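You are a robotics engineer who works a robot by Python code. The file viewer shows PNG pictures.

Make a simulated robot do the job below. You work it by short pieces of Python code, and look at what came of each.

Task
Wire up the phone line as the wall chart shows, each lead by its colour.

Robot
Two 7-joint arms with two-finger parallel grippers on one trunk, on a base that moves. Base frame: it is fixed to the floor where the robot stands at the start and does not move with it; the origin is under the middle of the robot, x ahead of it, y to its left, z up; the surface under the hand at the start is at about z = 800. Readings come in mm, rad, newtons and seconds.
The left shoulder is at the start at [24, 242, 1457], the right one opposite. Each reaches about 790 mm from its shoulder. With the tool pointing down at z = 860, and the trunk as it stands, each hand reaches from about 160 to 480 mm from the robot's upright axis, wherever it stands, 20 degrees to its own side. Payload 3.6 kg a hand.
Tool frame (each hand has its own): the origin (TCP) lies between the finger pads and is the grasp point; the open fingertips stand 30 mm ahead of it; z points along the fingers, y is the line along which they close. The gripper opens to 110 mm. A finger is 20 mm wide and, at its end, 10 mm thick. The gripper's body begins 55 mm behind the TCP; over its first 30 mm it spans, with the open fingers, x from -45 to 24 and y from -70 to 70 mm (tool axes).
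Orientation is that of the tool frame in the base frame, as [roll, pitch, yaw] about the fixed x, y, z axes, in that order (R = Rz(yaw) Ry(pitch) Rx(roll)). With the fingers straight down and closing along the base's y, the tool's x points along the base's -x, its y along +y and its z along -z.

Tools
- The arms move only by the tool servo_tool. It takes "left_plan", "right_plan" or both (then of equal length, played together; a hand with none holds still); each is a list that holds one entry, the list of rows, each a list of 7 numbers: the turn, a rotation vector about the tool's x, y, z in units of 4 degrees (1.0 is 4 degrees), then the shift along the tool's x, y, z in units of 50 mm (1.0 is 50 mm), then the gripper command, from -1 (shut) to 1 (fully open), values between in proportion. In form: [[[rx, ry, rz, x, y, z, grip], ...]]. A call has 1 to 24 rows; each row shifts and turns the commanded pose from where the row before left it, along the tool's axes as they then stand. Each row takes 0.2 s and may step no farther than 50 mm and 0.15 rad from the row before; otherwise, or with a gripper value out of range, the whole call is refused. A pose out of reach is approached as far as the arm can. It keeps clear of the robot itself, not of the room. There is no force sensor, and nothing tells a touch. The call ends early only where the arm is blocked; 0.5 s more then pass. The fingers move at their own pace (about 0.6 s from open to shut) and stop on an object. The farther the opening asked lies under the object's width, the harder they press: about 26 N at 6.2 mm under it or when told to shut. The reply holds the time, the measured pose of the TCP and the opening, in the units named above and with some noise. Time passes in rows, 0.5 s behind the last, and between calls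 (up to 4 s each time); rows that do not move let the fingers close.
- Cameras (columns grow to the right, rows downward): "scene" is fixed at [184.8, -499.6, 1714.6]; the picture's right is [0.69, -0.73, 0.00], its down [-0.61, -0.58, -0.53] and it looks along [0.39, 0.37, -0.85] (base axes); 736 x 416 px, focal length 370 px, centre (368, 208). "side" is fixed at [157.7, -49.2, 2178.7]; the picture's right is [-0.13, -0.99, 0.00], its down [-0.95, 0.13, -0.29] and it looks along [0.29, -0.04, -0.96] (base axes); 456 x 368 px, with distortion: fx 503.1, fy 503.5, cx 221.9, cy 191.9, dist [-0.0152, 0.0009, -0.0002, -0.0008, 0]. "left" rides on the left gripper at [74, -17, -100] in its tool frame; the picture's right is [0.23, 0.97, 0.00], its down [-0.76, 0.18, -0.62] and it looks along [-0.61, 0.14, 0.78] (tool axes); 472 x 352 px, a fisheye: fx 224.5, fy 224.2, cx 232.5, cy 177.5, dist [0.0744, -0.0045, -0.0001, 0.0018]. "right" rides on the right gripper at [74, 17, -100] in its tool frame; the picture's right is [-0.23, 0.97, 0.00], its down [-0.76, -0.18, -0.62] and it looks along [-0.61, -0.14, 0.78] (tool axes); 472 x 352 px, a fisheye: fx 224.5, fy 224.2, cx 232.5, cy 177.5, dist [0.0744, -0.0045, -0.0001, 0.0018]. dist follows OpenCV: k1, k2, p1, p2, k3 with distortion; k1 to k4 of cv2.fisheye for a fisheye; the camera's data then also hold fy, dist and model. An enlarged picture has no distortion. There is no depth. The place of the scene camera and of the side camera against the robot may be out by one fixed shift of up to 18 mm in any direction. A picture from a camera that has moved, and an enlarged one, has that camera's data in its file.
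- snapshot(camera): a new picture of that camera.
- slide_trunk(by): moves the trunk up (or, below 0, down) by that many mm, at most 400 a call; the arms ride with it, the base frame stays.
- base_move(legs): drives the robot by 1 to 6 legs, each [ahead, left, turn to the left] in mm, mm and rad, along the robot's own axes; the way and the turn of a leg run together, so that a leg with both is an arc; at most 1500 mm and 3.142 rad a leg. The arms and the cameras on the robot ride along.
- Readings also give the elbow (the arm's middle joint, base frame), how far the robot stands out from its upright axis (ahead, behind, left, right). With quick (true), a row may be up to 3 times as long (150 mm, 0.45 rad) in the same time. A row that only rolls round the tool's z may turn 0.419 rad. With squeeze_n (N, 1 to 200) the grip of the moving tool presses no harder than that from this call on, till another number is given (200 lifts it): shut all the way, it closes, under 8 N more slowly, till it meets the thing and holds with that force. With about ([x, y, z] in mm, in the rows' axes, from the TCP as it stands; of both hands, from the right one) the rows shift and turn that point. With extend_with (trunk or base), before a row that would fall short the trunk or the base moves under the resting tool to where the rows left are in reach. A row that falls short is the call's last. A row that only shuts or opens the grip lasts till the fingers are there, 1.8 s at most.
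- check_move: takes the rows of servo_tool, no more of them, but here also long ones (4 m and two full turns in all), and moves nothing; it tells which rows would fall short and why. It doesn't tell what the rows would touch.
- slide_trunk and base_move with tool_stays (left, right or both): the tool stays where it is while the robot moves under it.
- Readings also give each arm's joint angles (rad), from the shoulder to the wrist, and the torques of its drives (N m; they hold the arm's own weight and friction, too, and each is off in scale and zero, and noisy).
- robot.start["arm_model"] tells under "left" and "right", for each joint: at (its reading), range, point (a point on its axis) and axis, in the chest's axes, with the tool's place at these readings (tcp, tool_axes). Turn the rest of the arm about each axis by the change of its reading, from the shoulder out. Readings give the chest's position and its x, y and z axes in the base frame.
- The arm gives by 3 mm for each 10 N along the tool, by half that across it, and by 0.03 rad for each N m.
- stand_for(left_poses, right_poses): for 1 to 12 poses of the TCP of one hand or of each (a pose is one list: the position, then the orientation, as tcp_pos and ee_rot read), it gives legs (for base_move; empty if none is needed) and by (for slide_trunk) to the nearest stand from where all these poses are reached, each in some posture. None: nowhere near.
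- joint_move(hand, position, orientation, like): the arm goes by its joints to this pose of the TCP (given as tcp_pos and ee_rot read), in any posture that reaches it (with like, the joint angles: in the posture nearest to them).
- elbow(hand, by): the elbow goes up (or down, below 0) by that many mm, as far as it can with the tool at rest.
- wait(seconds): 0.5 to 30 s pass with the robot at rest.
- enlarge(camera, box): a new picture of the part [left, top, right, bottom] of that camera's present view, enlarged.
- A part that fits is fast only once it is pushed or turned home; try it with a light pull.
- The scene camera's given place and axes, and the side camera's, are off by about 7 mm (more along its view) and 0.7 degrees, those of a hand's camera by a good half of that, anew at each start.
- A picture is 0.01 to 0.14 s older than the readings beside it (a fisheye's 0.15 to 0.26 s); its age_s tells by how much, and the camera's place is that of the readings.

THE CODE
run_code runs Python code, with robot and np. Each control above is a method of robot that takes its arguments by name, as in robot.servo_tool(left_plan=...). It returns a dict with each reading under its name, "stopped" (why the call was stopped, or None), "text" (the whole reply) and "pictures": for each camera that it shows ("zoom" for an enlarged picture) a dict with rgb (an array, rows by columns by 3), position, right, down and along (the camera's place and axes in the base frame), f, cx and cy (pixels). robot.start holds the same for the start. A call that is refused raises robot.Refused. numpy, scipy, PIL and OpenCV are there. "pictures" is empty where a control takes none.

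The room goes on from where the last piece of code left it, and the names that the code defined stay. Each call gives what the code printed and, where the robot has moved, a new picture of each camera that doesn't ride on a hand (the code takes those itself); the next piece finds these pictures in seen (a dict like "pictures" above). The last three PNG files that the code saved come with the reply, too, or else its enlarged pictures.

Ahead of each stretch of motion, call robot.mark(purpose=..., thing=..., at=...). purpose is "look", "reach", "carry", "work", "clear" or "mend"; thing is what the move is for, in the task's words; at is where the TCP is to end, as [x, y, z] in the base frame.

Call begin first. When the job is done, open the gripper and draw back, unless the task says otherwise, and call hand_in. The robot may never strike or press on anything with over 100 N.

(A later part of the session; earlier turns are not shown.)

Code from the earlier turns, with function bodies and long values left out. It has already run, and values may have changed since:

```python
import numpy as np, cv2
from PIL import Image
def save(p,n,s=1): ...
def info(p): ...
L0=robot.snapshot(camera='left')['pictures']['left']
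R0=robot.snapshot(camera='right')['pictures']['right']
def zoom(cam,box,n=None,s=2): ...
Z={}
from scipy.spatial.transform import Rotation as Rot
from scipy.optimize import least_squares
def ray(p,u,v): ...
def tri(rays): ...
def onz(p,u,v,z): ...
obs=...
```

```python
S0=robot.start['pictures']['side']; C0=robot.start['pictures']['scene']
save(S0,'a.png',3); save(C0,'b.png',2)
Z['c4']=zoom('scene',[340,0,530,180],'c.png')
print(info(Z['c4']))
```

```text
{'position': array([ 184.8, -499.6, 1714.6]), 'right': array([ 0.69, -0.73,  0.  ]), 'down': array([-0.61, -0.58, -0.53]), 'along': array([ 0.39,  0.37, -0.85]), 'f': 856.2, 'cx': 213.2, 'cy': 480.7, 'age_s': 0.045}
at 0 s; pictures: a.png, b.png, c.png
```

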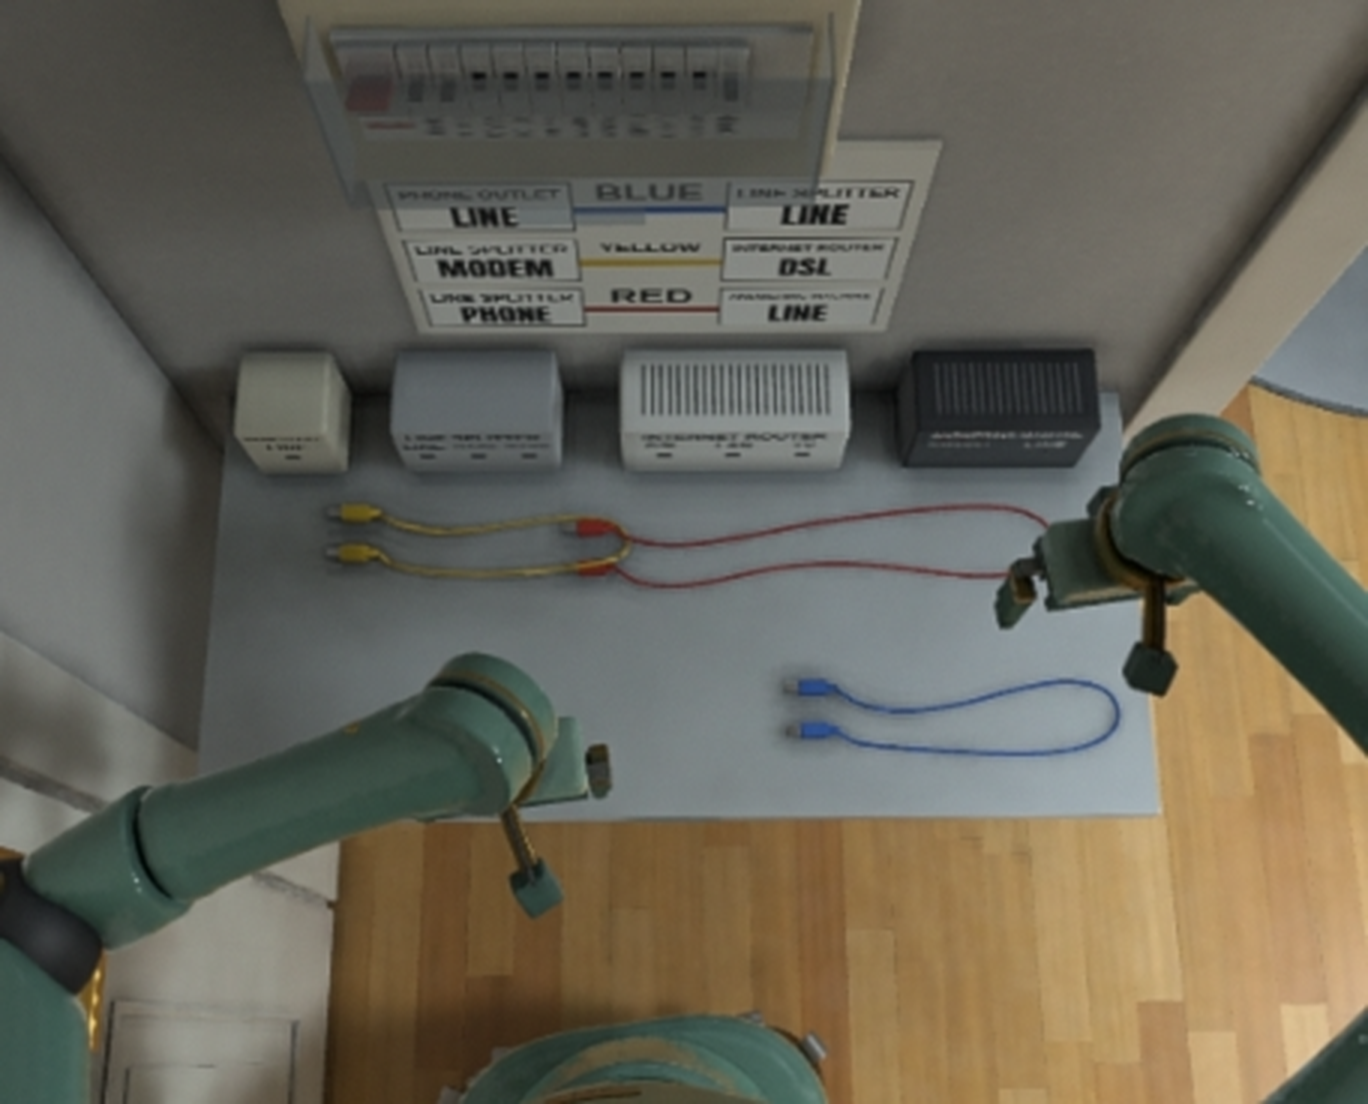

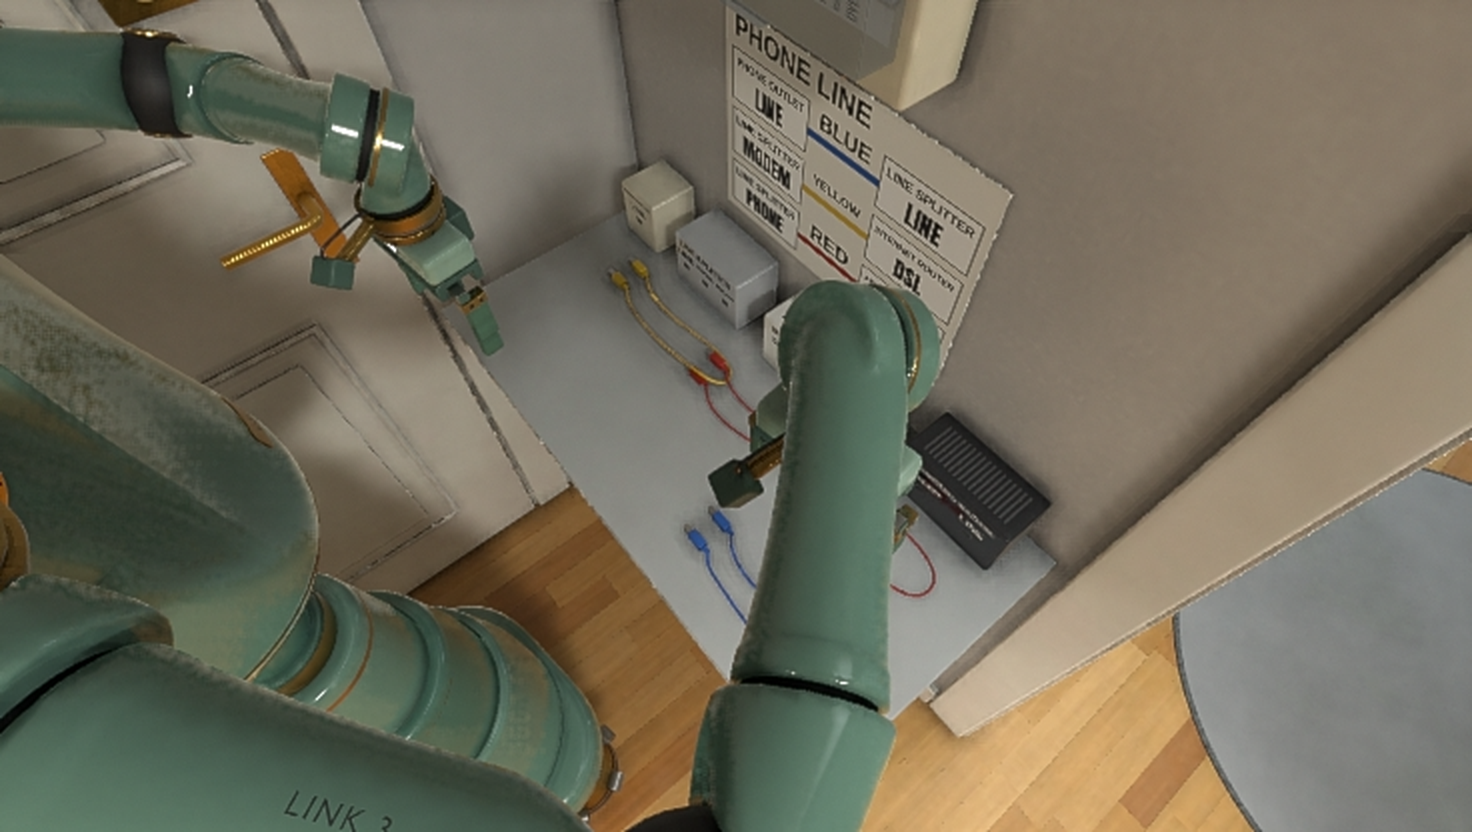

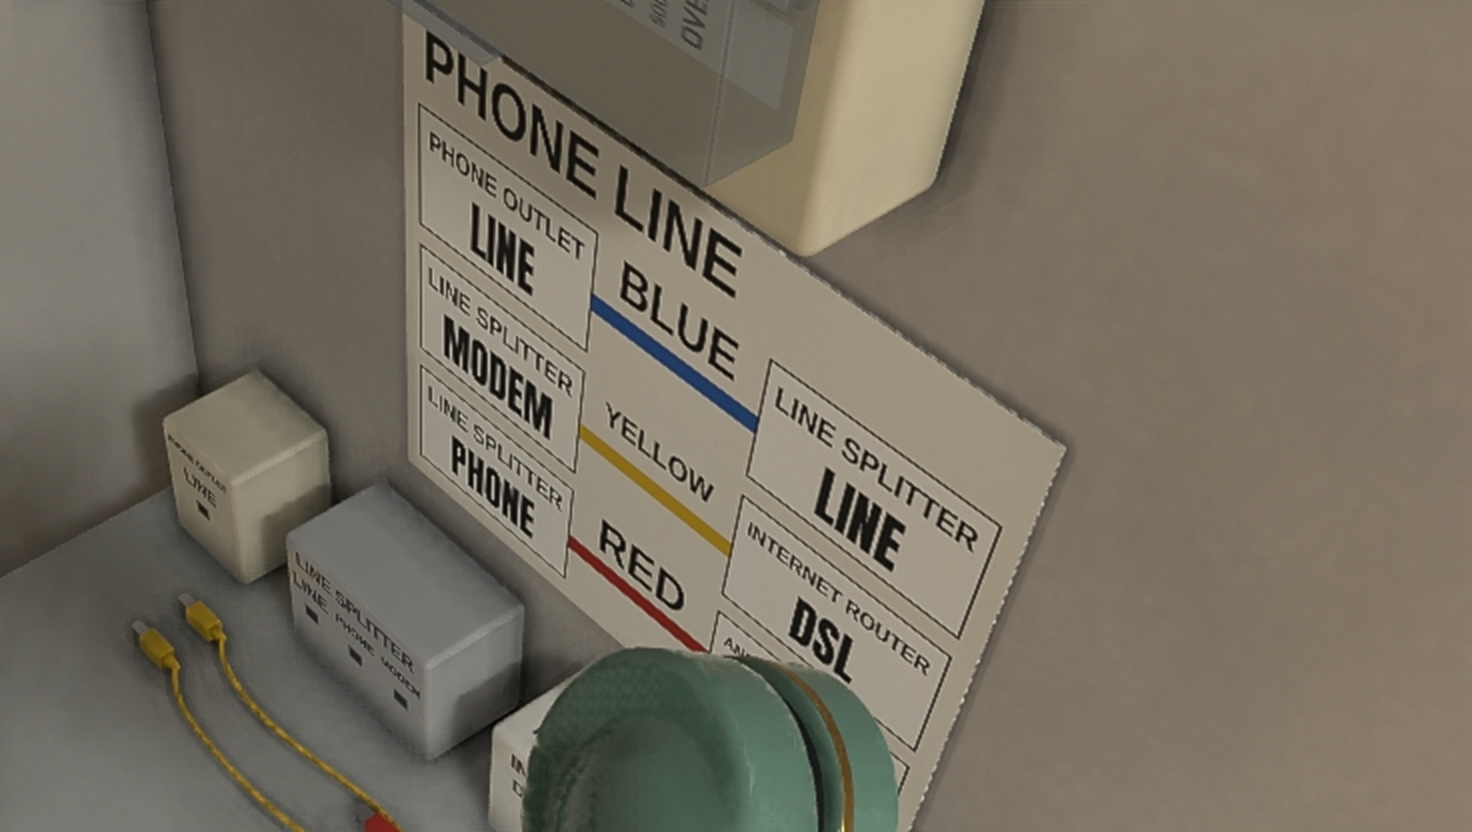

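```python
for i in range(4):
    r=robot.snapshot(camera='left'); print({k:v for k,v in r.items() if k in('left_tcp_pos','left_ee_rot','clock')}, r['pictures']['left']['position'], r.keys())
Z['S0']=S0;Z['C0']=C0;Z['L0']=L0;Z['R0']=R0
for k,p in Z.items():
    p['cam']={'s':'side','c':'scene','l':'left','r':'right'}[k[0].lower()]
OBS=[]  # (point, picture key, u, v, sigma px)
def add(pt,k,u,v,s=2,sig=1.0): OBS.append((pt,k,u/s,v/s,sig))
for k,o in obs.items():
    for c,(u,v) in o.items(): add(k,c,u,v,2,0.7 if k[0] in 'OSA' else 1.5)
for k,o in {'Bf':{'s4':(250,292),'r3':(387,692),'l2':(531,593),'c3':(685,249)},'Bn':{'s4':(259,462),'r3':(419,425),'l2':(519,375),'c3':(543,357)}}.items():
    for c,(u,v) in o.items(): add(k,c,u,v,2,2)
for k,a,b in [('chTR',(942,141),(1066,446)),('chBL',(417,332),(410,462)),('blL',(573,210),(592,302)),('blR',(727,210),(757,424)),('yeL',(580,263),(582,431)),('yeR',(724,263),(730,548))]:
    add(k,'S0',*a,3,0.7); add(k,'c4',*b,2,1.0)
add('tFR','S0',1161,814,3,0.7); add('tFR','R0',308,48,2,0.7)
add('tBR','s3',872,186,2,2); add('tBR','C0',1055,563,2,1)
def camR(p): 
    M=np.array([p['right'],p['down'],p['along']],float).T
    U,_,Vt=np.linalg.svd(M); return U@Vt
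def nrm(p,u,v):
    o,d=ray(p,u,v); q=np.array([p['right'],p['down'],p['along']],float).T
    x=np.linalg.solve(q,d); return x/np.linalg.norm(x)
COR={c:np.zeros(6) for c in ['side','scene','left','right']}
def cpose(p,cor=None):
    c=(cor or COR)[p['cam']]; R=camR(p)
    return np.array(p['position'],float)+R@c[3:], R@Rot.from_rotvec(c[:3]).as_matrix()
def cray(p,u,v):
    o,R=cpose(p); return o,R@nrm(p,u,v)
def conz(p,u,v,z):
    o,d=cray(p,u,v); return o+d*(z-o[2])/d[2]
pts=sorted({o[0] for o in OBS}); cams=list(COR)
X0=np.array([tri([ray(Z[k],u,v) for q,k,u,v,s in OBS if q==pt])[0] for pt in pts])
NB=[nrm(Z[k],u,v) for q,k,u,v,s in OBS]
def res(x):
    cor={c:x[6*i:6*i+6] for i,c in enumerate(cams)}; X=x[24:].reshape(-1,3); out=[]
    for (q,k,u,v,s),n in zip(OBS,NB):
        o,R=cpose(Z[k],cor); d=R.T@(X[pts.index(q)]-o)
        out+=list((d[:2]/d[2]-n[:2]/n[2])*Z[k]['f']/s)
    for c in cams:
        out+=list(cor[c][:3]/(0.008 if c in('side','scene') else 0.004))+list(cor[c][3:]/(10 if c in('side','scene') else 2.5))
    g=lambda n:X[pts.index(n)]
    for n in ['SL','SP','SM','AH','AL']: out.append((g(n)[2]-g('O')[2])/0.5)
    for n in ['Yn','Rn','Bf','Bn']: out.append((g(n)[2]-g('Yf')[2])/0.7)
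    return np.array(out)
sol=least_squares(res,np.r_[np.zeros(24),X0.ravel()],x_scale='jac')
for i,c in enumerate(cams): COR[c]=sol.x[6*i:6*i+6]; print(c,np.degrees(COR[c][:3]),COR[c][3:])
P=dict(zip(pts,sol.x[24:].reshape(-1,3)))
for k in P: print(k,P[k])
print('rms',np.sqrt(np.mean(sol.fun**2)),np.abs(sol.fun).max())
```

```text
{} [ 274.4   16.7 1242.5] dict_keys(['stopped', 'text', 'taken', 'pictures'])
{} [ 274.4   16.7 1242.5] dict_keys(['stopped', 'text', 'taken', 'pictures'])
{} [ 274.4   16.7 1242.5] dict_keys(['stopped', 'text', 'taken', 'pictures'])
{} [ 274.4   16.7 1242.5] dict_keys(['stopped', 'text', 'taken', 'pictures'])
side [ 0.32 -0.07  0.37] [ 4.17 -6.43  7.5 ]
scene [-0.47  0.17  0.3 ] [11.66  8.26  1.86]
left [-0.04  0.16 -0.12] [1.44 1.31 0.28]
right [-0.02 -0.18 -0.19] [-0.9  -1.02 -0.94]
AH [ 658.73 -396.37  844.74]
AL [ 648.02 -475.92  844.72]
Bf [ 461.69 -229.    808.67]
Bn [ 422.06 -224.28  808.68]
O [743.24 225.28 844.71]
Rf [645.64 -44.84 808.79]
Rn [604.89 -41.19 808.67]
SL [726.06  99.08 844.81]
SM [713.18   3.3  844.67]
SP [719.6   51.02 844.68]
Yf [692.16 176.52 808.76]
Yn [652.07 181.21 808.95]
blL [ 786.92  -65.8  1144.89]
blR [ 769.13 -183.56 1147.57]
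chBL [812.15  87.75 928.72]
chTR [ 750.65 -333.25 1236.8 ]
tBR [ 715.79 -578.86  804.25]
tFR [ 304.37 -525.2   788.31]
yeL [ 787.59  -66.71 1061.86]
yeR [ 767.6  -183.67 1067.72]
rms 0.42918893407056624 1.723577059119121
at 0 s; pictures: none, as the robot has not moved
```

```python
TH=np.radians(-7.73)
Rw=Rot.from_euler('z',TH).as_matrix()
W=lambda X: Rw.T@np.asarray(X,float)
B=lambda X: Rw@np.asarray(X,float)
for k in P: print(k,W(P[k]))
zt=802
print('table FR',W(conz(S0,1161/3,814/3,zt)),'front',W(conz(S0,430/3,821/3,zt)),'FL',W(conz(L0,703/2,266/2,zt)),'left',W(conz(S0,198/3,760/3,zt)),W(conz(S0,224/3,445/3,zt)))
print('floor wall left',W(conz(S0,338/3,860/3,0)),W(conz(S0,325/3,1090/3,0)),W(conz(C0,570/2,487/2,0)),W(conz(C0,412/2,592/2,0)),W(conz(L0,586/2,136/2,0)))
print('corner',[W(tri([cray(Z['c4'],*a),cray(S0,*b)])[0]) for a,b in [((197/2,380/2),(160/3,350/3))]])
def onu(p,u,v,uu,ax=0):
    o,d=cray(p,u,v); o=W(o); d=W(d); return o+d*(uu-o[ax])/d[ax]
print('corner on wall',onu(Z['c4'],197/2,380/2,793),onu(Z['c4'],152/2,10/2,793),onu(S0,160/3,350/3,793),onu(S0,10/3,165/3,793))
print('fuse back bottom right',onu(Z['c4'],935/2,185/2,793))
X,e=tri([cray(Z['c4'],808/2,255/2),cray(S0,832/3,178/3)]);print('fuse front',W(X),e)
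X,e=tri([cray(Z['c4'],706/2,185/2),cray(S0,815/3,213/3)]);print('cover front',W(X),e)
X,e=tri([cray(C0,315/2,222/2),cray(L0,900/2,335/2)]);print('handle',W(X),e)
X,e=tri([cray(C0,338/2,255/2),cray(L0,832/2,275/2)]);print('plate',W(X),e)
print('handle end',W(conz(C0,225/2,264/2,X[2]+100)))
print('base front',[W(conz(S0,700/3,1018/3,z)) for z in (100,250,400,600)],W(conz(S0,815/3,1048/3,100)))
print('box top',onu(Z['c1'],1222/2,580/2,706),onu(Z['c1'],1222/2,828/2,706),onu(Z['c1'],718/2,112/2,706))
print('right post',W(conz(C0,960/2,737/2,0)),W(conz(C0,930/2,703/2,0)))
```

```text
AH [ 706.06 -304.17  844.74]
AL [ 706.15 -384.43  844.72]
Bf [ 488.3  -164.82  808.67]
Bn [ 448.39 -165.47  808.68]
O [706.18 323.2  844.71]
Rf [645.81  42.41 808.79]
Rn [604.93  40.54 808.67]
SL [706.14 195.84 844.81]
SM [706.25  99.2  844.67]
SP [706.2  147.34 844.68]
Yf [662.13 268.02 808.76]
Yn [621.77 267.27 808.95]
blL [ 788.62   40.65 1144.89]
blR [ 786.83  -78.44 1147.57]
chBL [792.97 196.19 928.72]
chTR [ 788.65 -229.26 1236.8 ]
tBR [ 787.15 -477.32  804.25]
tFR [ 372.25 -479.49  788.31]
yeL [ 789.41   39.83 1061.86]
yeR [ 785.33  -78.75 1067.72]
table FR [ 370.65 -478.38  802.  ] front [367.84 185.5  802.  ] FL [373.92 393.61 802.  ] left [424.52 401.24 802.  ] [735.96 403.14 802.  ]
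floor wall left [427.81 441.6    0.  ] [116.34 440.94   0.  ] [456.53 439.53   0.  ] [ 18.15 440.84   0.  ] [368.72 444.36   0.  ]
corner [array([814.33, 469.98, 818.95])]
corner on wall [793.   458.49 826.28] [ 793.    449.97 1114.07] [793.   441.19 896.  ] [ 793.    452.16 1205.9 ]
fuse back bottom right [ 793.   -134.99 1299.76]
fuse front [ 714.47 -140.47 1307.36] [0.3, 0.3]
cover front [ 667.34 -124.93 1346.38] [2.2, 2.2]
handle [ 284.76  369.2  1062.05] [1.3, 1.3]
plate [ 272.03   50.58 1257.45] [8.4, 8.4]
handle end [ 211.22  -19.63 1357.45]
base front [array([207.37, -70.76, 100.  ]), array([204.75, -67.94, 250.  ]), array([202.14, -65.11, 400.  ]), array([198.66, -61.34, 600.  ])] [ 168.7  -221.39  100.  ]
box top [706.    70.76 903.62] [706.    70.66 808.24] [706.   278.52 902.5 ]
right post [ 783.88 -590.77    0.  ] [ 784.93 -502.8     0.  ]
at 0 s; pictures: none, as the robot has not moved
```

```python
AM=robot.start['arm_model']
class Arm:
    def __init__(s,h):
        m=AM[h]; s.h=h; s.at=np.array(m['at']); s.rng=np.array(m['range']); s.pt=np.array(m['point']); s.ax=np.array(m['axis']); s.ax/=np.linalg.norm(s.ax,axis=1)[:,None]
        s.tcp=np.array(m['tcp']); M=np.array(m['tool_axes']).T; U,_,Vt=np.linalg.svd(M); s.R=U@Vt
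    def fk(s,q,full=False):
        R=np.eye(3);t=np.zeros(3);ps=[];axs=[]
        for i in range(7):
            ps.append(R@s.pt[i]+t); axs.append(R@s.ax[i])
            Ri=cv2.Rodrigues(s.ax[i]*(q[i]-s.at[i]))[0]
            t=R@(s.pt[i]-Ri@s.pt[i])+t; R=R@Ri
        if full: return R@s.tcp+t,R@s.R,np.array(ps),np.array(axs)
        return R@s.tcp+t,R@s.R
    def ik(s,p,Rt,q0,it=80,mid=0.0,marg=0.03):
        q=np.array(q0,float); lo=s.rng[:,0]+marg;hi=s.rng[:,1]-marg
        for _ in range(it):
            x,R,ps,axs=s.fk(q,True)
            e=np.r_[(p-x)/300,cv2.Rodrigues(Rt@R.T)[0].ravel()]
            J=np.vstack([np.cross(axs,x-ps).T/300,axs.T])
            free=np.ones(7,bool)
            for _2 in range(3):
                Jf=J*free; Jp=Jf.T@np.linalg.inv(Jf@Jf.T+1e-4*np.eye(6)); dq=Jp@e
                if mid:
                    c=(lo+hi)/2; g=-mid*((q-c)/((hi-lo)/2))**5; dq+=(np.eye(7)-Jp@Jf)@(g*free)
                bad=((q>=hi-1e-9)&(dq>0))|((q<=lo+1e-9)&(dq<0))
                if not bad.any(): break
                free&=~bad
            n=np.abs(dq).max()
            if n>0.3: dq*=0.3/n
            q=np.clip(q+dq,lo,hi)
            if n<1e-5: break
        x,R=s.fk(q); return q,np.linalg.norm(p-x)+300*np.linalg.norm(cv2.Rodrigues(Rt@R.T)[0])
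ARM={h:Arm(h) for h in('left','right')}
def toolR(head,tilt=0,roll=0):
    # wall frame; head = heading of plug nose (deg), tilt = fingers lean toward the nose
    return Rot.from_euler('z',head,degrees=True).as_matrix()@Rot.from_euler('x',roll,degrees=True).as_matrix()@Rot.from_euler('y',-tilt,degrees=True).as_matrix()@np.diag([-1.,1,-1])
def chest(u,v,z,hd=0):
    Rz=Rot.from_euler('z',hd,degrees=True).as_matrix()
    return np.array([u,v,z])+Rz@[5.4,0,0], Rz@Rot.from_euler('y',0.0115).as_matrix()
def sols(h,st,tip,R,n=14,seed=0):
    c,Rc=chest(*st); A=ARM[h]; p=np.array(tip)-R[:,2]*24
    rg=np.random.default_rng(seed); out=[]
    for i in range(n):
        q0=A.at.copy() 
        if i: q0[4:]=rg.uniform(-2.5,2.5,3); q0[:4]+=rg.normal(0,.3,4)
        q,e=A.ik(Rc.T@(p-c),Rc.T@R,q0,mid=0.3,it=60)
        if e<2 and not any(np.abs(q-o[0]).max()<0.5 for o in out):
            ps=A.fk(q,True)[2]; out.append((q,Rc@ps[3]+c))
    return out
SOCK={'O':323.2,'SL':195.8,'SP':147.3,'SM':99.2,'DSL':-34,'AL':-384.4}
st=(170,-40,1230,0)
for tilt in (0,):
  for h,names in [('left',['Yf','Rn','Bf','Bn','O','SL','SM','DSL']),('right',['Rf','Rn','Bf','AL','DSL'])]:
    for n in names:
        tip,R=((690,SOCK[n],845),toolR(0,tilt)) if n in SOCK else (W(P[n]),toolR(90,tilt))
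        print(tilt,h,n)
        for q,el in sols(h,st,tip,R): print('     ',q,el.round())
```

```text
0 left Yf
      [ 0.95  0.71 -1.2   1.29  1.64 -1.65  2.59] [ 406.  386. 1089.]
      [ 1.29  0.73 -1.78  1.29 -2.05  1.32 -1.34] [ 433.  390. 1151.]
      [ 0.55  0.11  0.07  1.29  2.36  2.31 -2.51] [378. 238. 978.]
      [ 0.57 -0.04  0.29  1.29  0.64 -2.29  2.13] [385. 196. 981.]
0 left Rn
      [ 0.37 -0.37 -0.09  1.46  0.56 -2.36  2.58] [324.  87. 969.]
      [ 1.35  0.32 -1.92  1.46 -2.13  1.33 -0.73] [ 490.  273. 1150.]
      [ 1.68  0.08 -2.49  1.46  2.08 -0.81  2.97] [ 508.  208. 1238.]
      [ 0.45 -0.09 -0.42  1.46  2.32  2.42 -2.04] [350. 162. 960.]
0 left Bf
      [ 0.98 -0.17 -1.58  1.3   1.54 -1.82 -2.64] [ 443.  119. 1058.]
      [ 1.28 -0.23 -1.95  1.3  -2.2   1.43 -0.35] [ 475.  103. 1131.]
      [ 0.41 -0.37 -0.88  1.3   2.39  2.31 -1.46] [322.  68. 977.]
0 left Bn
      [ 0.95 -0.16 -1.63  1.43  1.54 -1.86 -2.5 ] [ 438.  123. 1049.]
      [ 1.28 -0.24 -1.97  1.43 -2.25  1.44 -0.21] [ 475.  102. 1130.]
      [ 0.33 -0.34 -0.97  1.43  2.32  2.4  -1.45] [301.  76. 963.]
0 left O
      [ 0.99  0.72 -1.06  1.13  1.69 -1.77  0.87] [ 411.  389. 1101.]
0 left SL
      [ 1.06  0.55 -1.23  1.23  1.69 -1.78  1.18] [ 443.  342. 1099.]
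      [ 1.46  0.54 -1.96  1.23 -1.88  1.31 -2.81] [ 473.  340. 1186.]
      [ 0.81  0.4  -0.7   1.23  1.47 -2.12  1.18] [ 422.  305. 1040.]
0 left SM
      [ 1.1   0.34 -1.29  1.16  1.67 -1.79  1.33] [ 467.  281. 1097.]
      [ 1.45  0.33 -1.96  1.16 -1.89  1.34 -2.67] [ 495.  276. 1180.]
0 left DSL
      [ 1.14 -0.05 -1.3   0.81  1.6  -1.76  1.37] [ 479.  159. 1104.]
      [ 1.39 -0.06 -1.91  0.81 -1.9   1.42 -2.66] [ 497.  157. 1161.]
0 right Rf
      [ 1.08 -0.31 -1.35  0.57  1.49 -1.63 -0.2 ] [ 450. -158. 1097.]
      [ 1.23 -0.32 -1.81  0.56 -2.07  1.45  2.09] [ 462. -158. 1123.]
0 right Rn
      [ 1.04 -0.16 -1.42  0.94  1.53 -1.73  0.07] [ 456. -202. 1076.]
      [ 0.68 -0.37 -0.65  0.94  2.59  2.07  1.61] [ 389. -152. 1021.]
      [ 1.24 -0.18 -1.82  0.94 -2.16  1.46  2.34] [ 478. -199. 1123.]
0 right Bf
      [ 0.92  0.62 -1.52  1.98  1.5  -1.79  0.36] [ 409. -440. 1066.]
      [-0.   -0.21 -0.24  1.98  0.92 -2.69 -0.29] [ 219. -210.  926.]
      [ 0.17  0.2  -0.57  1.98  2.31  2.66  1.12] [ 268. -328.  929.]
      [ 1.1   0.62 -1.73  1.98 -2.6   1.61  2.55] [ 434. -438. 1101.]
      [-0.01 -0.23 -0.22  1.98  1.76  2.68  0.56] [ 218. -204.  927.]
0 right AL
      [ 1.02  0.71 -1.13  1.16  1.71 -1.74  0.92] [ 416. -465. 1105.]
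      [ 1.    0.71 -1.1   1.16 -2.54  1.76  2.97] [ 415. -464. 1102.]
      [ 1.42 -0.34  1.89  1.16  1.18  1.38  1.9 ] [ 493. -205. 1172.]
0 right DSL
      [ 1.15 -0.09 -1.3   0.75  1.6  -1.75  1.36] [ 477. -225. 1107.]
      [ 1.38 -0.1  -1.9   0.76 -1.9   1.44 -2.68] [ 494. -223. 1158.]
at 0 s; pictures: none, as the robot has not moved
```

```python
Z['cg']=zoom('scene',[150,85,270,185],'a.png'); Z['cg']['cam']='scene'
Z['sg']=zoom('side',[325,140,420,235],'b.png'); Z['sg']['cam']='side'
Z['lg']=zoom('left',[20,90,420,330],'c.png'); Z['lg']['cam']='left'
print(info(Z['lg']))
```

```text
{'position': array([ 274.4,   16.7, 1242.5]), 'right': array([-0.23,  0.97, -0.  ]), 'down': array([0.76, 0.18, 0.62]), 'along': array([ 0.61,  0.14, -0.78]), 'f': 173.2, 'cx': 260.5, 'cy': 189.3, 'age_s': 0.226, 'cam': 'left'}
at 0 s; pictures: a.png, b.png, c.png
```

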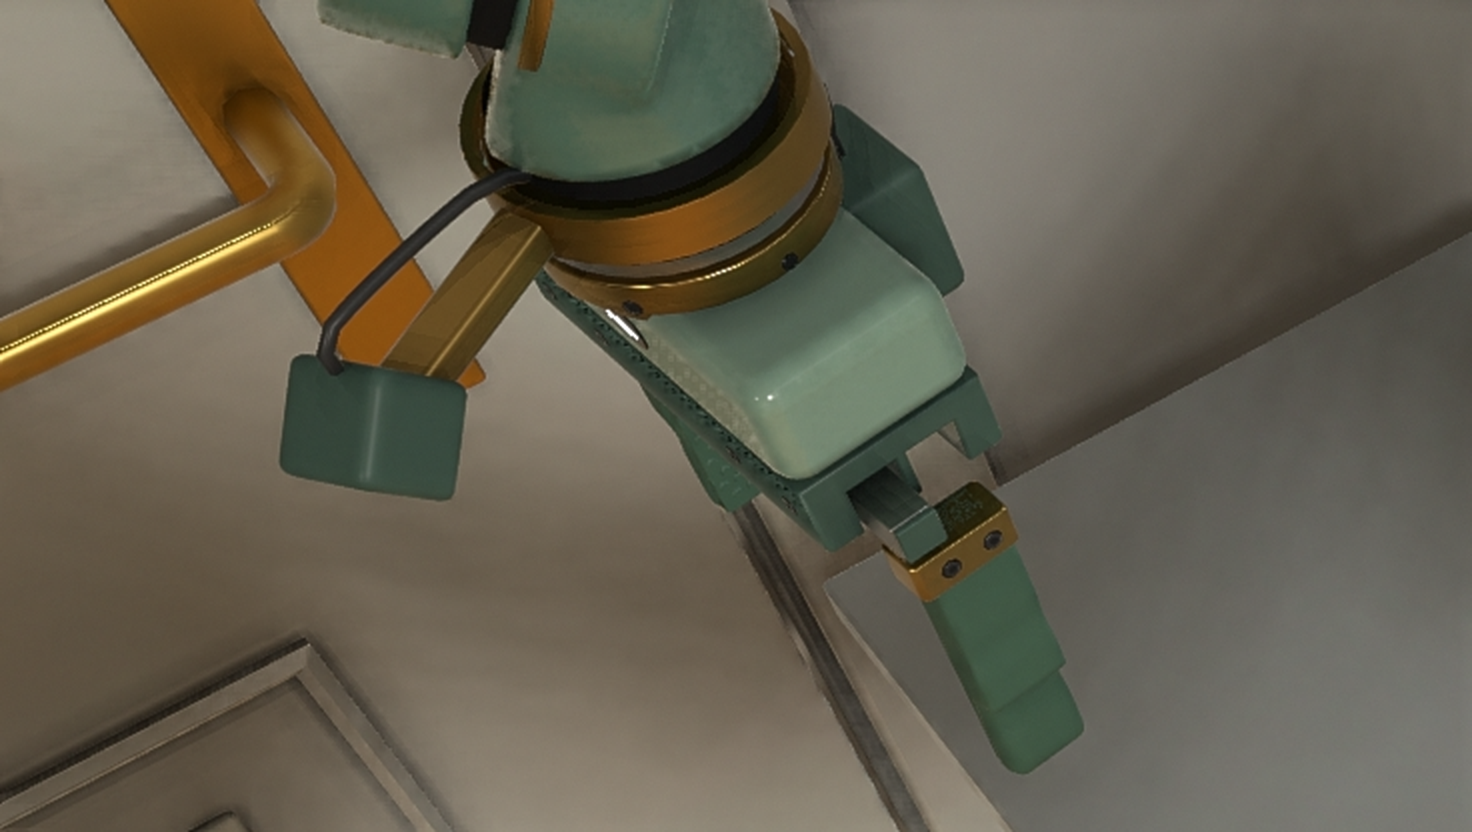

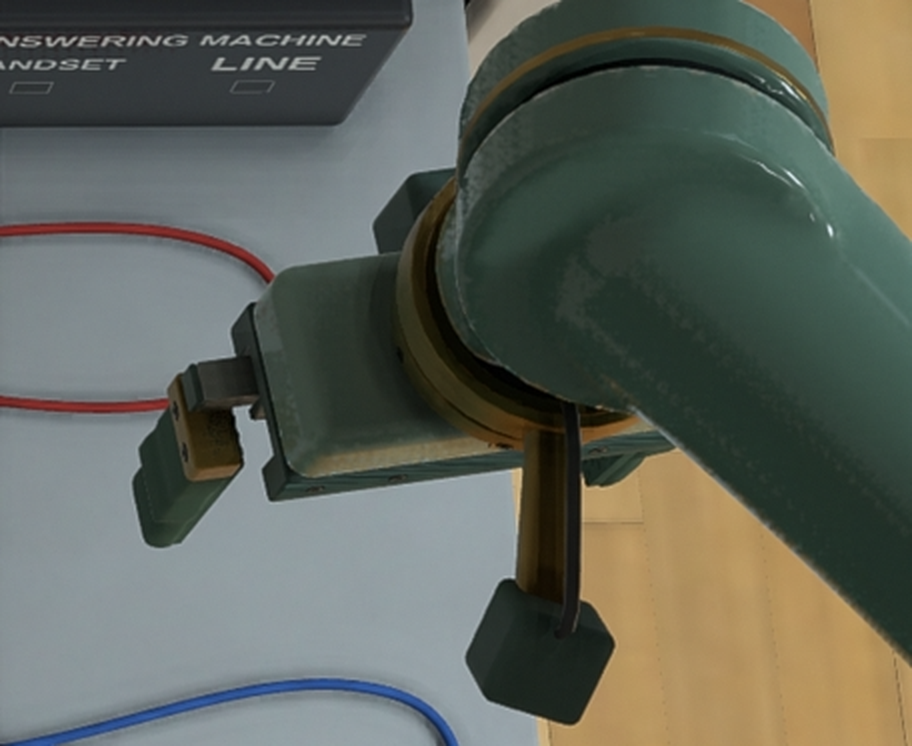

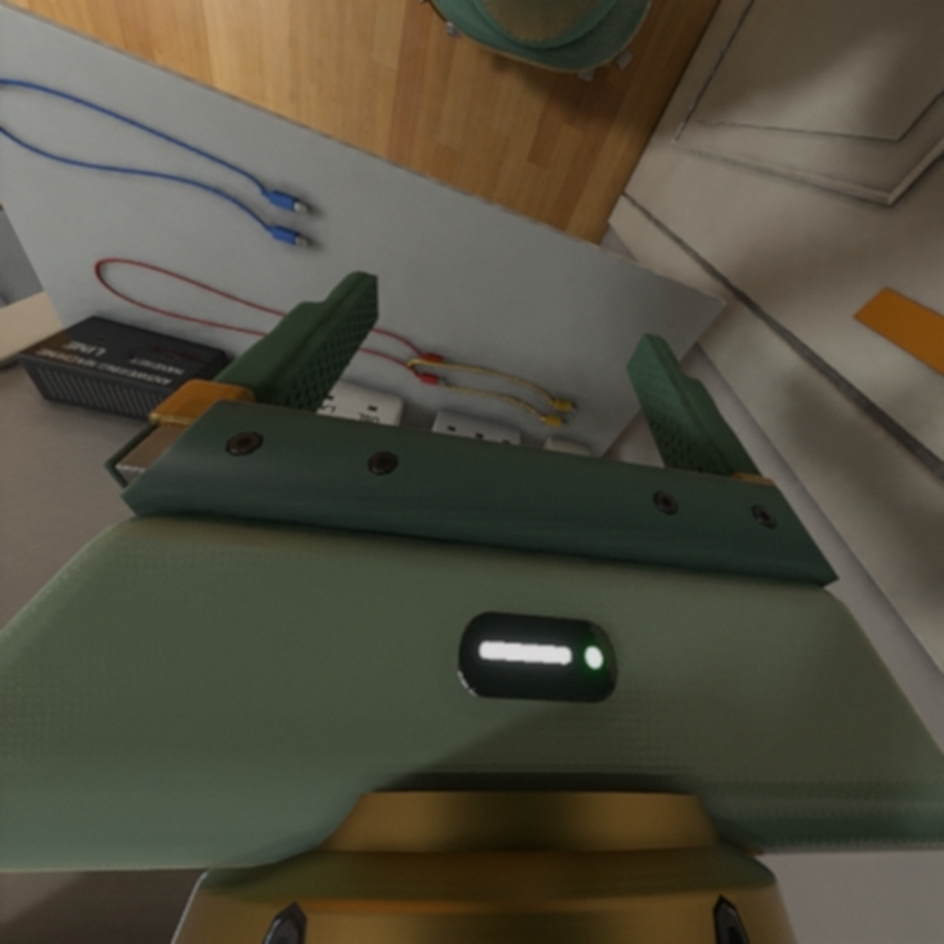

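```python
def rotm(rpy): return Rot.from_euler('xyz',rpy).as_matrix()
T0={h:(np.array(robot.start[h+'_tcp_pos']),rotm(robot.start[h+'_ee_rot'])) for h in('left','right')}
def intool(h,p,u,v,ax,val,T=None):
    t,R=T or T0[h]; o,d=cray(p,u,v); o=R.T@(o-t); d=R.T@d; return o+d*(val-o[ax])/d[ax]
for h in T0:
    p=Z[h[0].upper()+'0']; t,R=T0[h]; print(h,R.T@(p['position']-t),R.T@p['right'],R.T@p['down'],R.T@p['along'])
lg=Z['lg']
for uv in [(218,401),(775,487),(122,494),(838,578)]: print('rail',intool('left',lg,uv[0]/2,uv[1]/2,0,23))
for uv in [(378,277),(378,322),(318,408),(270,402),(648,337),(627,368),(665,465)]: print('finger',intool('left',lg,uv[0]/2,uv[1]/2,1,-55 if uv[0]<500 else 55))
for uv in [(795,492),(830,550),(975,370),(1000,440),(915,572),(1005,505),(928,600),(1018,538),(1020,773),(1084,730),(985,712),(1063,665)]:
    print(uv,intool('left',Z['cg'],uv[0]/2,uv[1]/2,1,-54),intool('left',Z['cg'],uv[0]/2,uv[1]/2,1,-67))
Z['lf1']=zoom('left',[70,105,160,195],'a.png');Z['lf2']=zoom('left',[285,140,385,240],'b.png')
Z['rf1']=zoom('right',[305,110,405,210]);Z['rf2']=zoom('right',[80,145,180,245])
Image.fromarray(np.hstack([Z['rf2']['rgb'],Z['rf1']['rgb']])).resize((1888,944),Image.LANCZOS).save('c.png')
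for k in['lf1','lf2']:Z[k]['cam']='left'
for k in['rf1','rf2']:Z[k]['cam']='right'
```

```text
left [ 71.89 -16.8  -99.88] [0.23 0.97 0.  ] [-0.76  0.18 -0.62] [-0.61  0.14  0.78]
right [ 73.41  15.9  -99.79] [-0.23  0.97  0.  ] [-0.76 -0.18 -0.62] [-0.61 -0.14  0.78]
rail [ 23.   -54.09 -58.89]
rail [ 23.    50.01 -58.59]
rail [ 23.   -54.22 -75.94]
rail [ 23.    50.62 -75.98]
finger [  9.71 -55.    23.35]
finger [ -9.05 -55.    22.27]
finger [ -7.2  -55.   -29.65]
finger [ 11.1  -55.   -46.68]
finger [ 8.16 55.   25.06]
finger [-11.21  55.    28.4 ]
finger [-11.57  55.   -26.38]
(795, 492) [ 20.61 -54.   -72.46] [ 24.21 -67.   -85.52]
(830, 550) [ 19.65 -54.   -53.  ] [ 23.28 -67.   -66.57]
(975, 370) [-26.02 -54.   -73.22] [-21.18 -67.   -86.26]
(1000, 440) [-25.06 -54.   -51.92] [-20.24 -67.   -65.53]
(915, 572) [  5.02 -54.   -32.96] [  9.04 -67.   -47.06]
(1005, 505) [-20.18 -54.   -34.38] [-15.5  -67.   -48.45]
(928, 600) [  5.14 -54.   -23.3 ] [  9.15 -67.   -37.66]
(1018, 538) [-19.9  -54.   -23.29] [-15.22 -67.   -37.65]
(1020, 773) [  3.3 -54.   44.4] [  7.37 -67.    28.25]
(1084, 730) [-15.84 -54.    45.46] [-11.27 -67.    29.29]
(985, 712) [  4.54 -54.    18.74] [  8.57 -67.     3.27]
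(1063, 665) [-17.59 -54.    21.26] [-12.97 -67.     5.72]
at 0 s; pictures: a.png, b.png, c.png
```

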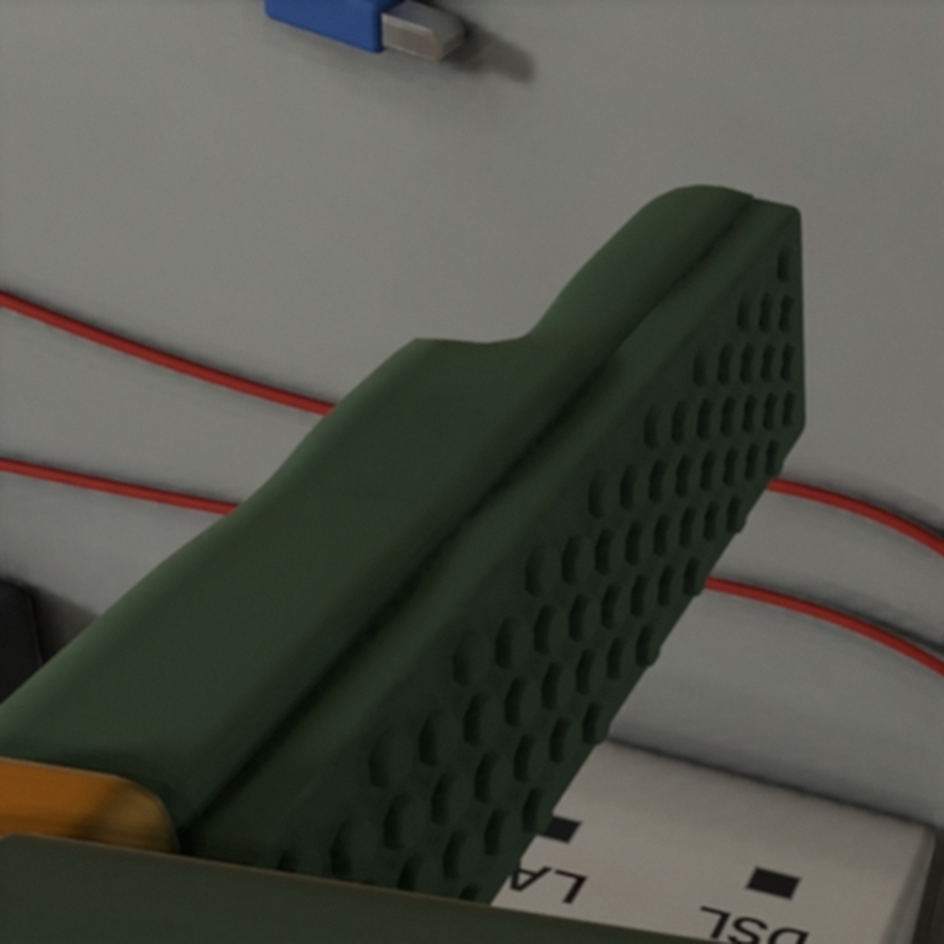

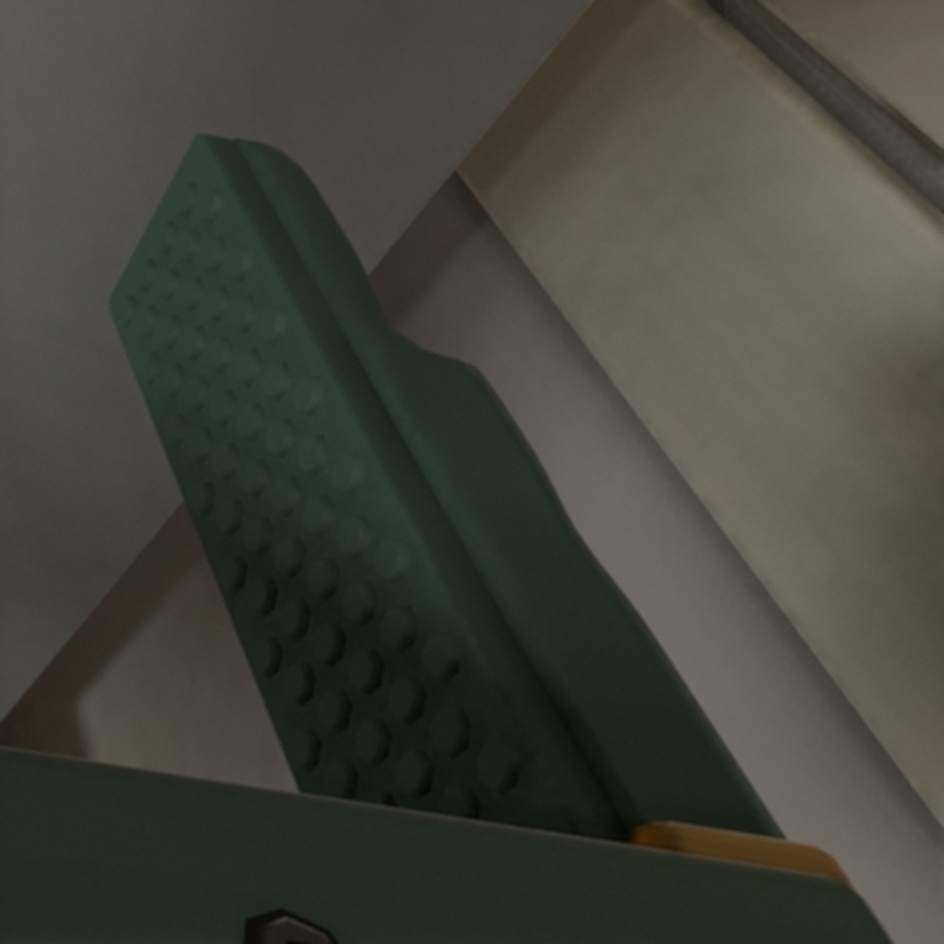

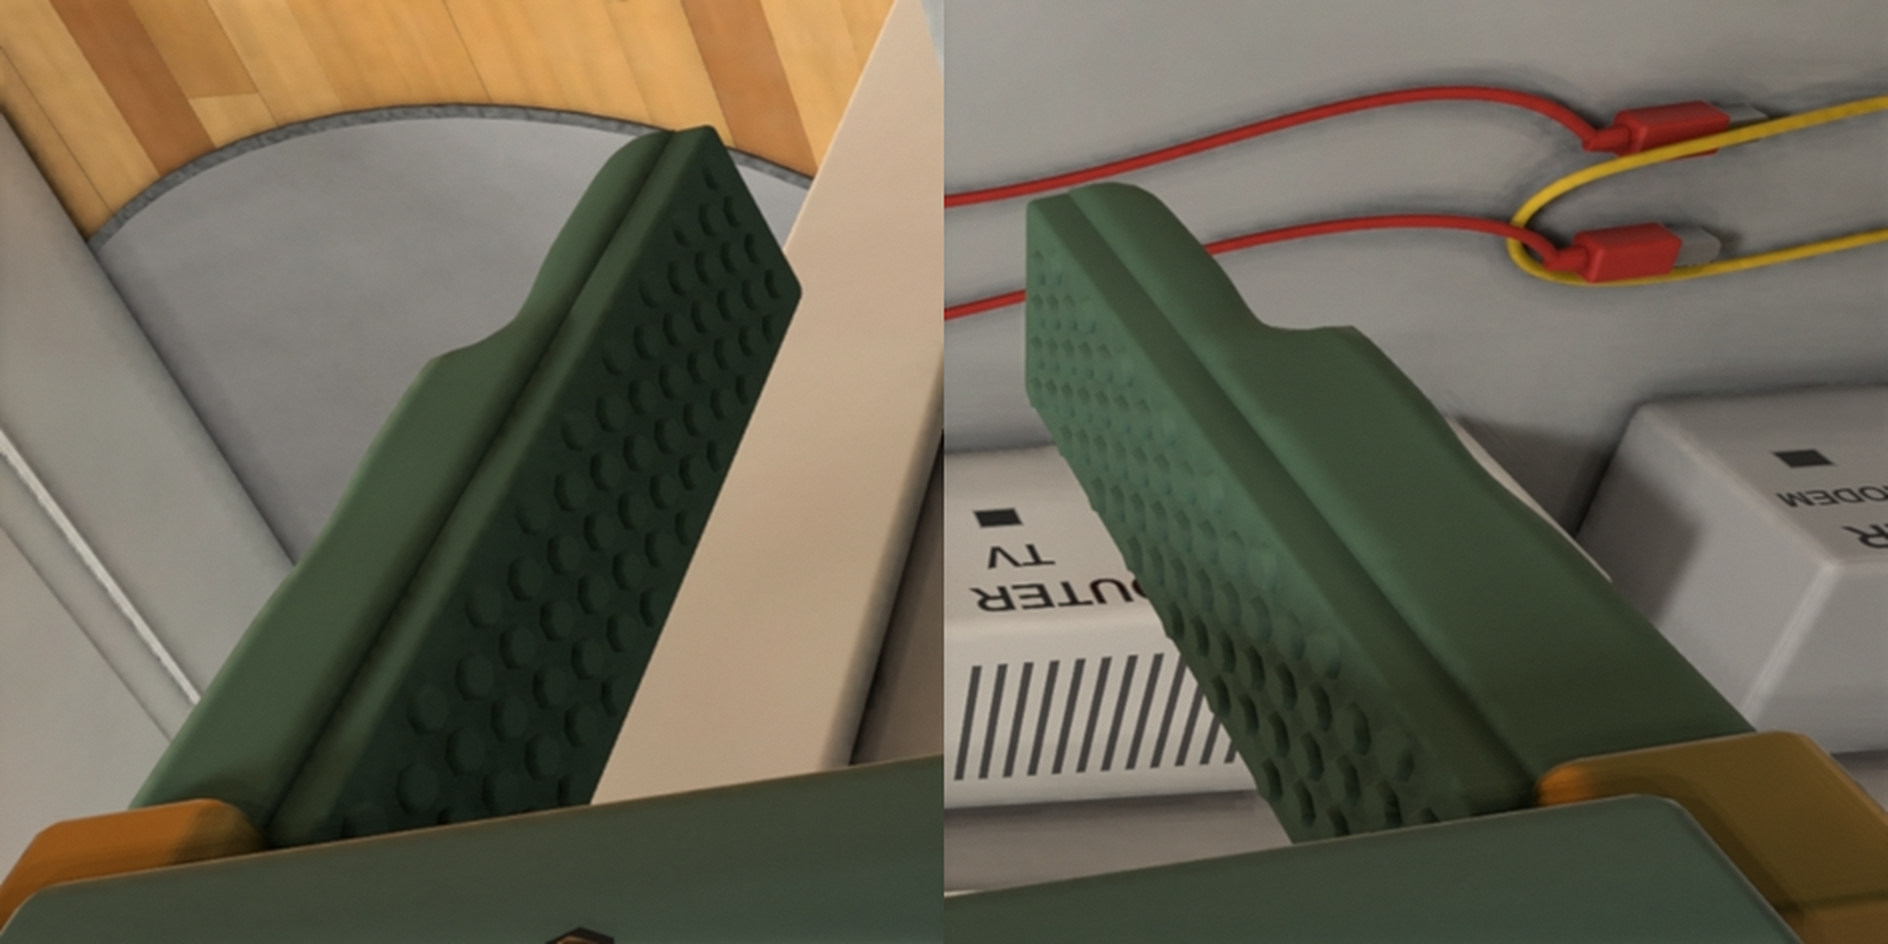

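```python
def silh(p,u,v):
    o,d=cray(p,u,v); t=-(o[:2]@d[:2])/(d[:2]@d[:2]); X=o+t*d; return X.round(),round(np.linalg.norm(X[:2]))
for uv in [(100,330),(200,390),(270,440),(312,500),(316,565),(350,585),(410,597),(450,610),(500,612),(560,665),(598,730)]: print(uv,silh(C0,uv[0]/2,uv[1]/2))
Z['cb']=zoom('scene',[0,130,330,416],'a.png'); Z['cb']['cam']='scene'
FC={'left':[('lf1',800,208,10,-55),('lf1',805,428,-10,-55),('lf2',201,134,10,55),('lf2',109,303,-10,55)],
'right':[('rf2',712,126,10,-55),('rf2',802,293,-10,-55),('rf1',84,203,10,55),('rf1',84,400,-10,55)]}
for h in FC:
    for k,u,v,x,y in FC[h]:
        t,R=T0[h]; o,d=ray(Z[k],u/2,v/2); d=R.T@d; o=np.array([74,17 if h=='right' else -17,-100.])
        print(h,x,y,o+d*(29.5-o[2])/d[2])
```

```text
(100, 330) (array([ 122.,   15., 1313.]), 123)
(200, 390) (array([ 136.,   14., 1227.]), 137)
(270, 440) (array([ 144.,   12., 1140.]), 145)
(312, 500) (array([ 130.,   14., 1035.]), 131)
(316, 565) (array([ 84.,  17., 938.]), 86)
(350, 585) (array([ 88.,  17., 863.]), 90)
(410, 597) (array([120.,  16., 749.]), 121)
(450, 610) (array([142.,  13., 648.]), 142)
(500, 612) (array([190.,  -0., 553.]), 190)
(560, 665) (array([207.,  -7., 172.]), 207)
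(598, 730) (array([ 173.,    5., -521.]), 173)
left 10 -55 [ 10.77 -59.2   29.5 ]
left -10 -55 [ -8.54 -59.23  29.5 ]
left 10 55 [10.55 52.5  29.5 ]
left -10 55 [-8.54 52.24 29.5 ]
right 10 -55 [  7.53 -57.11  29.5 ]
right -10 -55 [-11.97 -57.25  29.5 ]
right 10 55 [ 7.45 55.51 29.5 ]
right -10 55 [-12.91  55.66  29.5 ]
at 0 s; pictures: a.png
```

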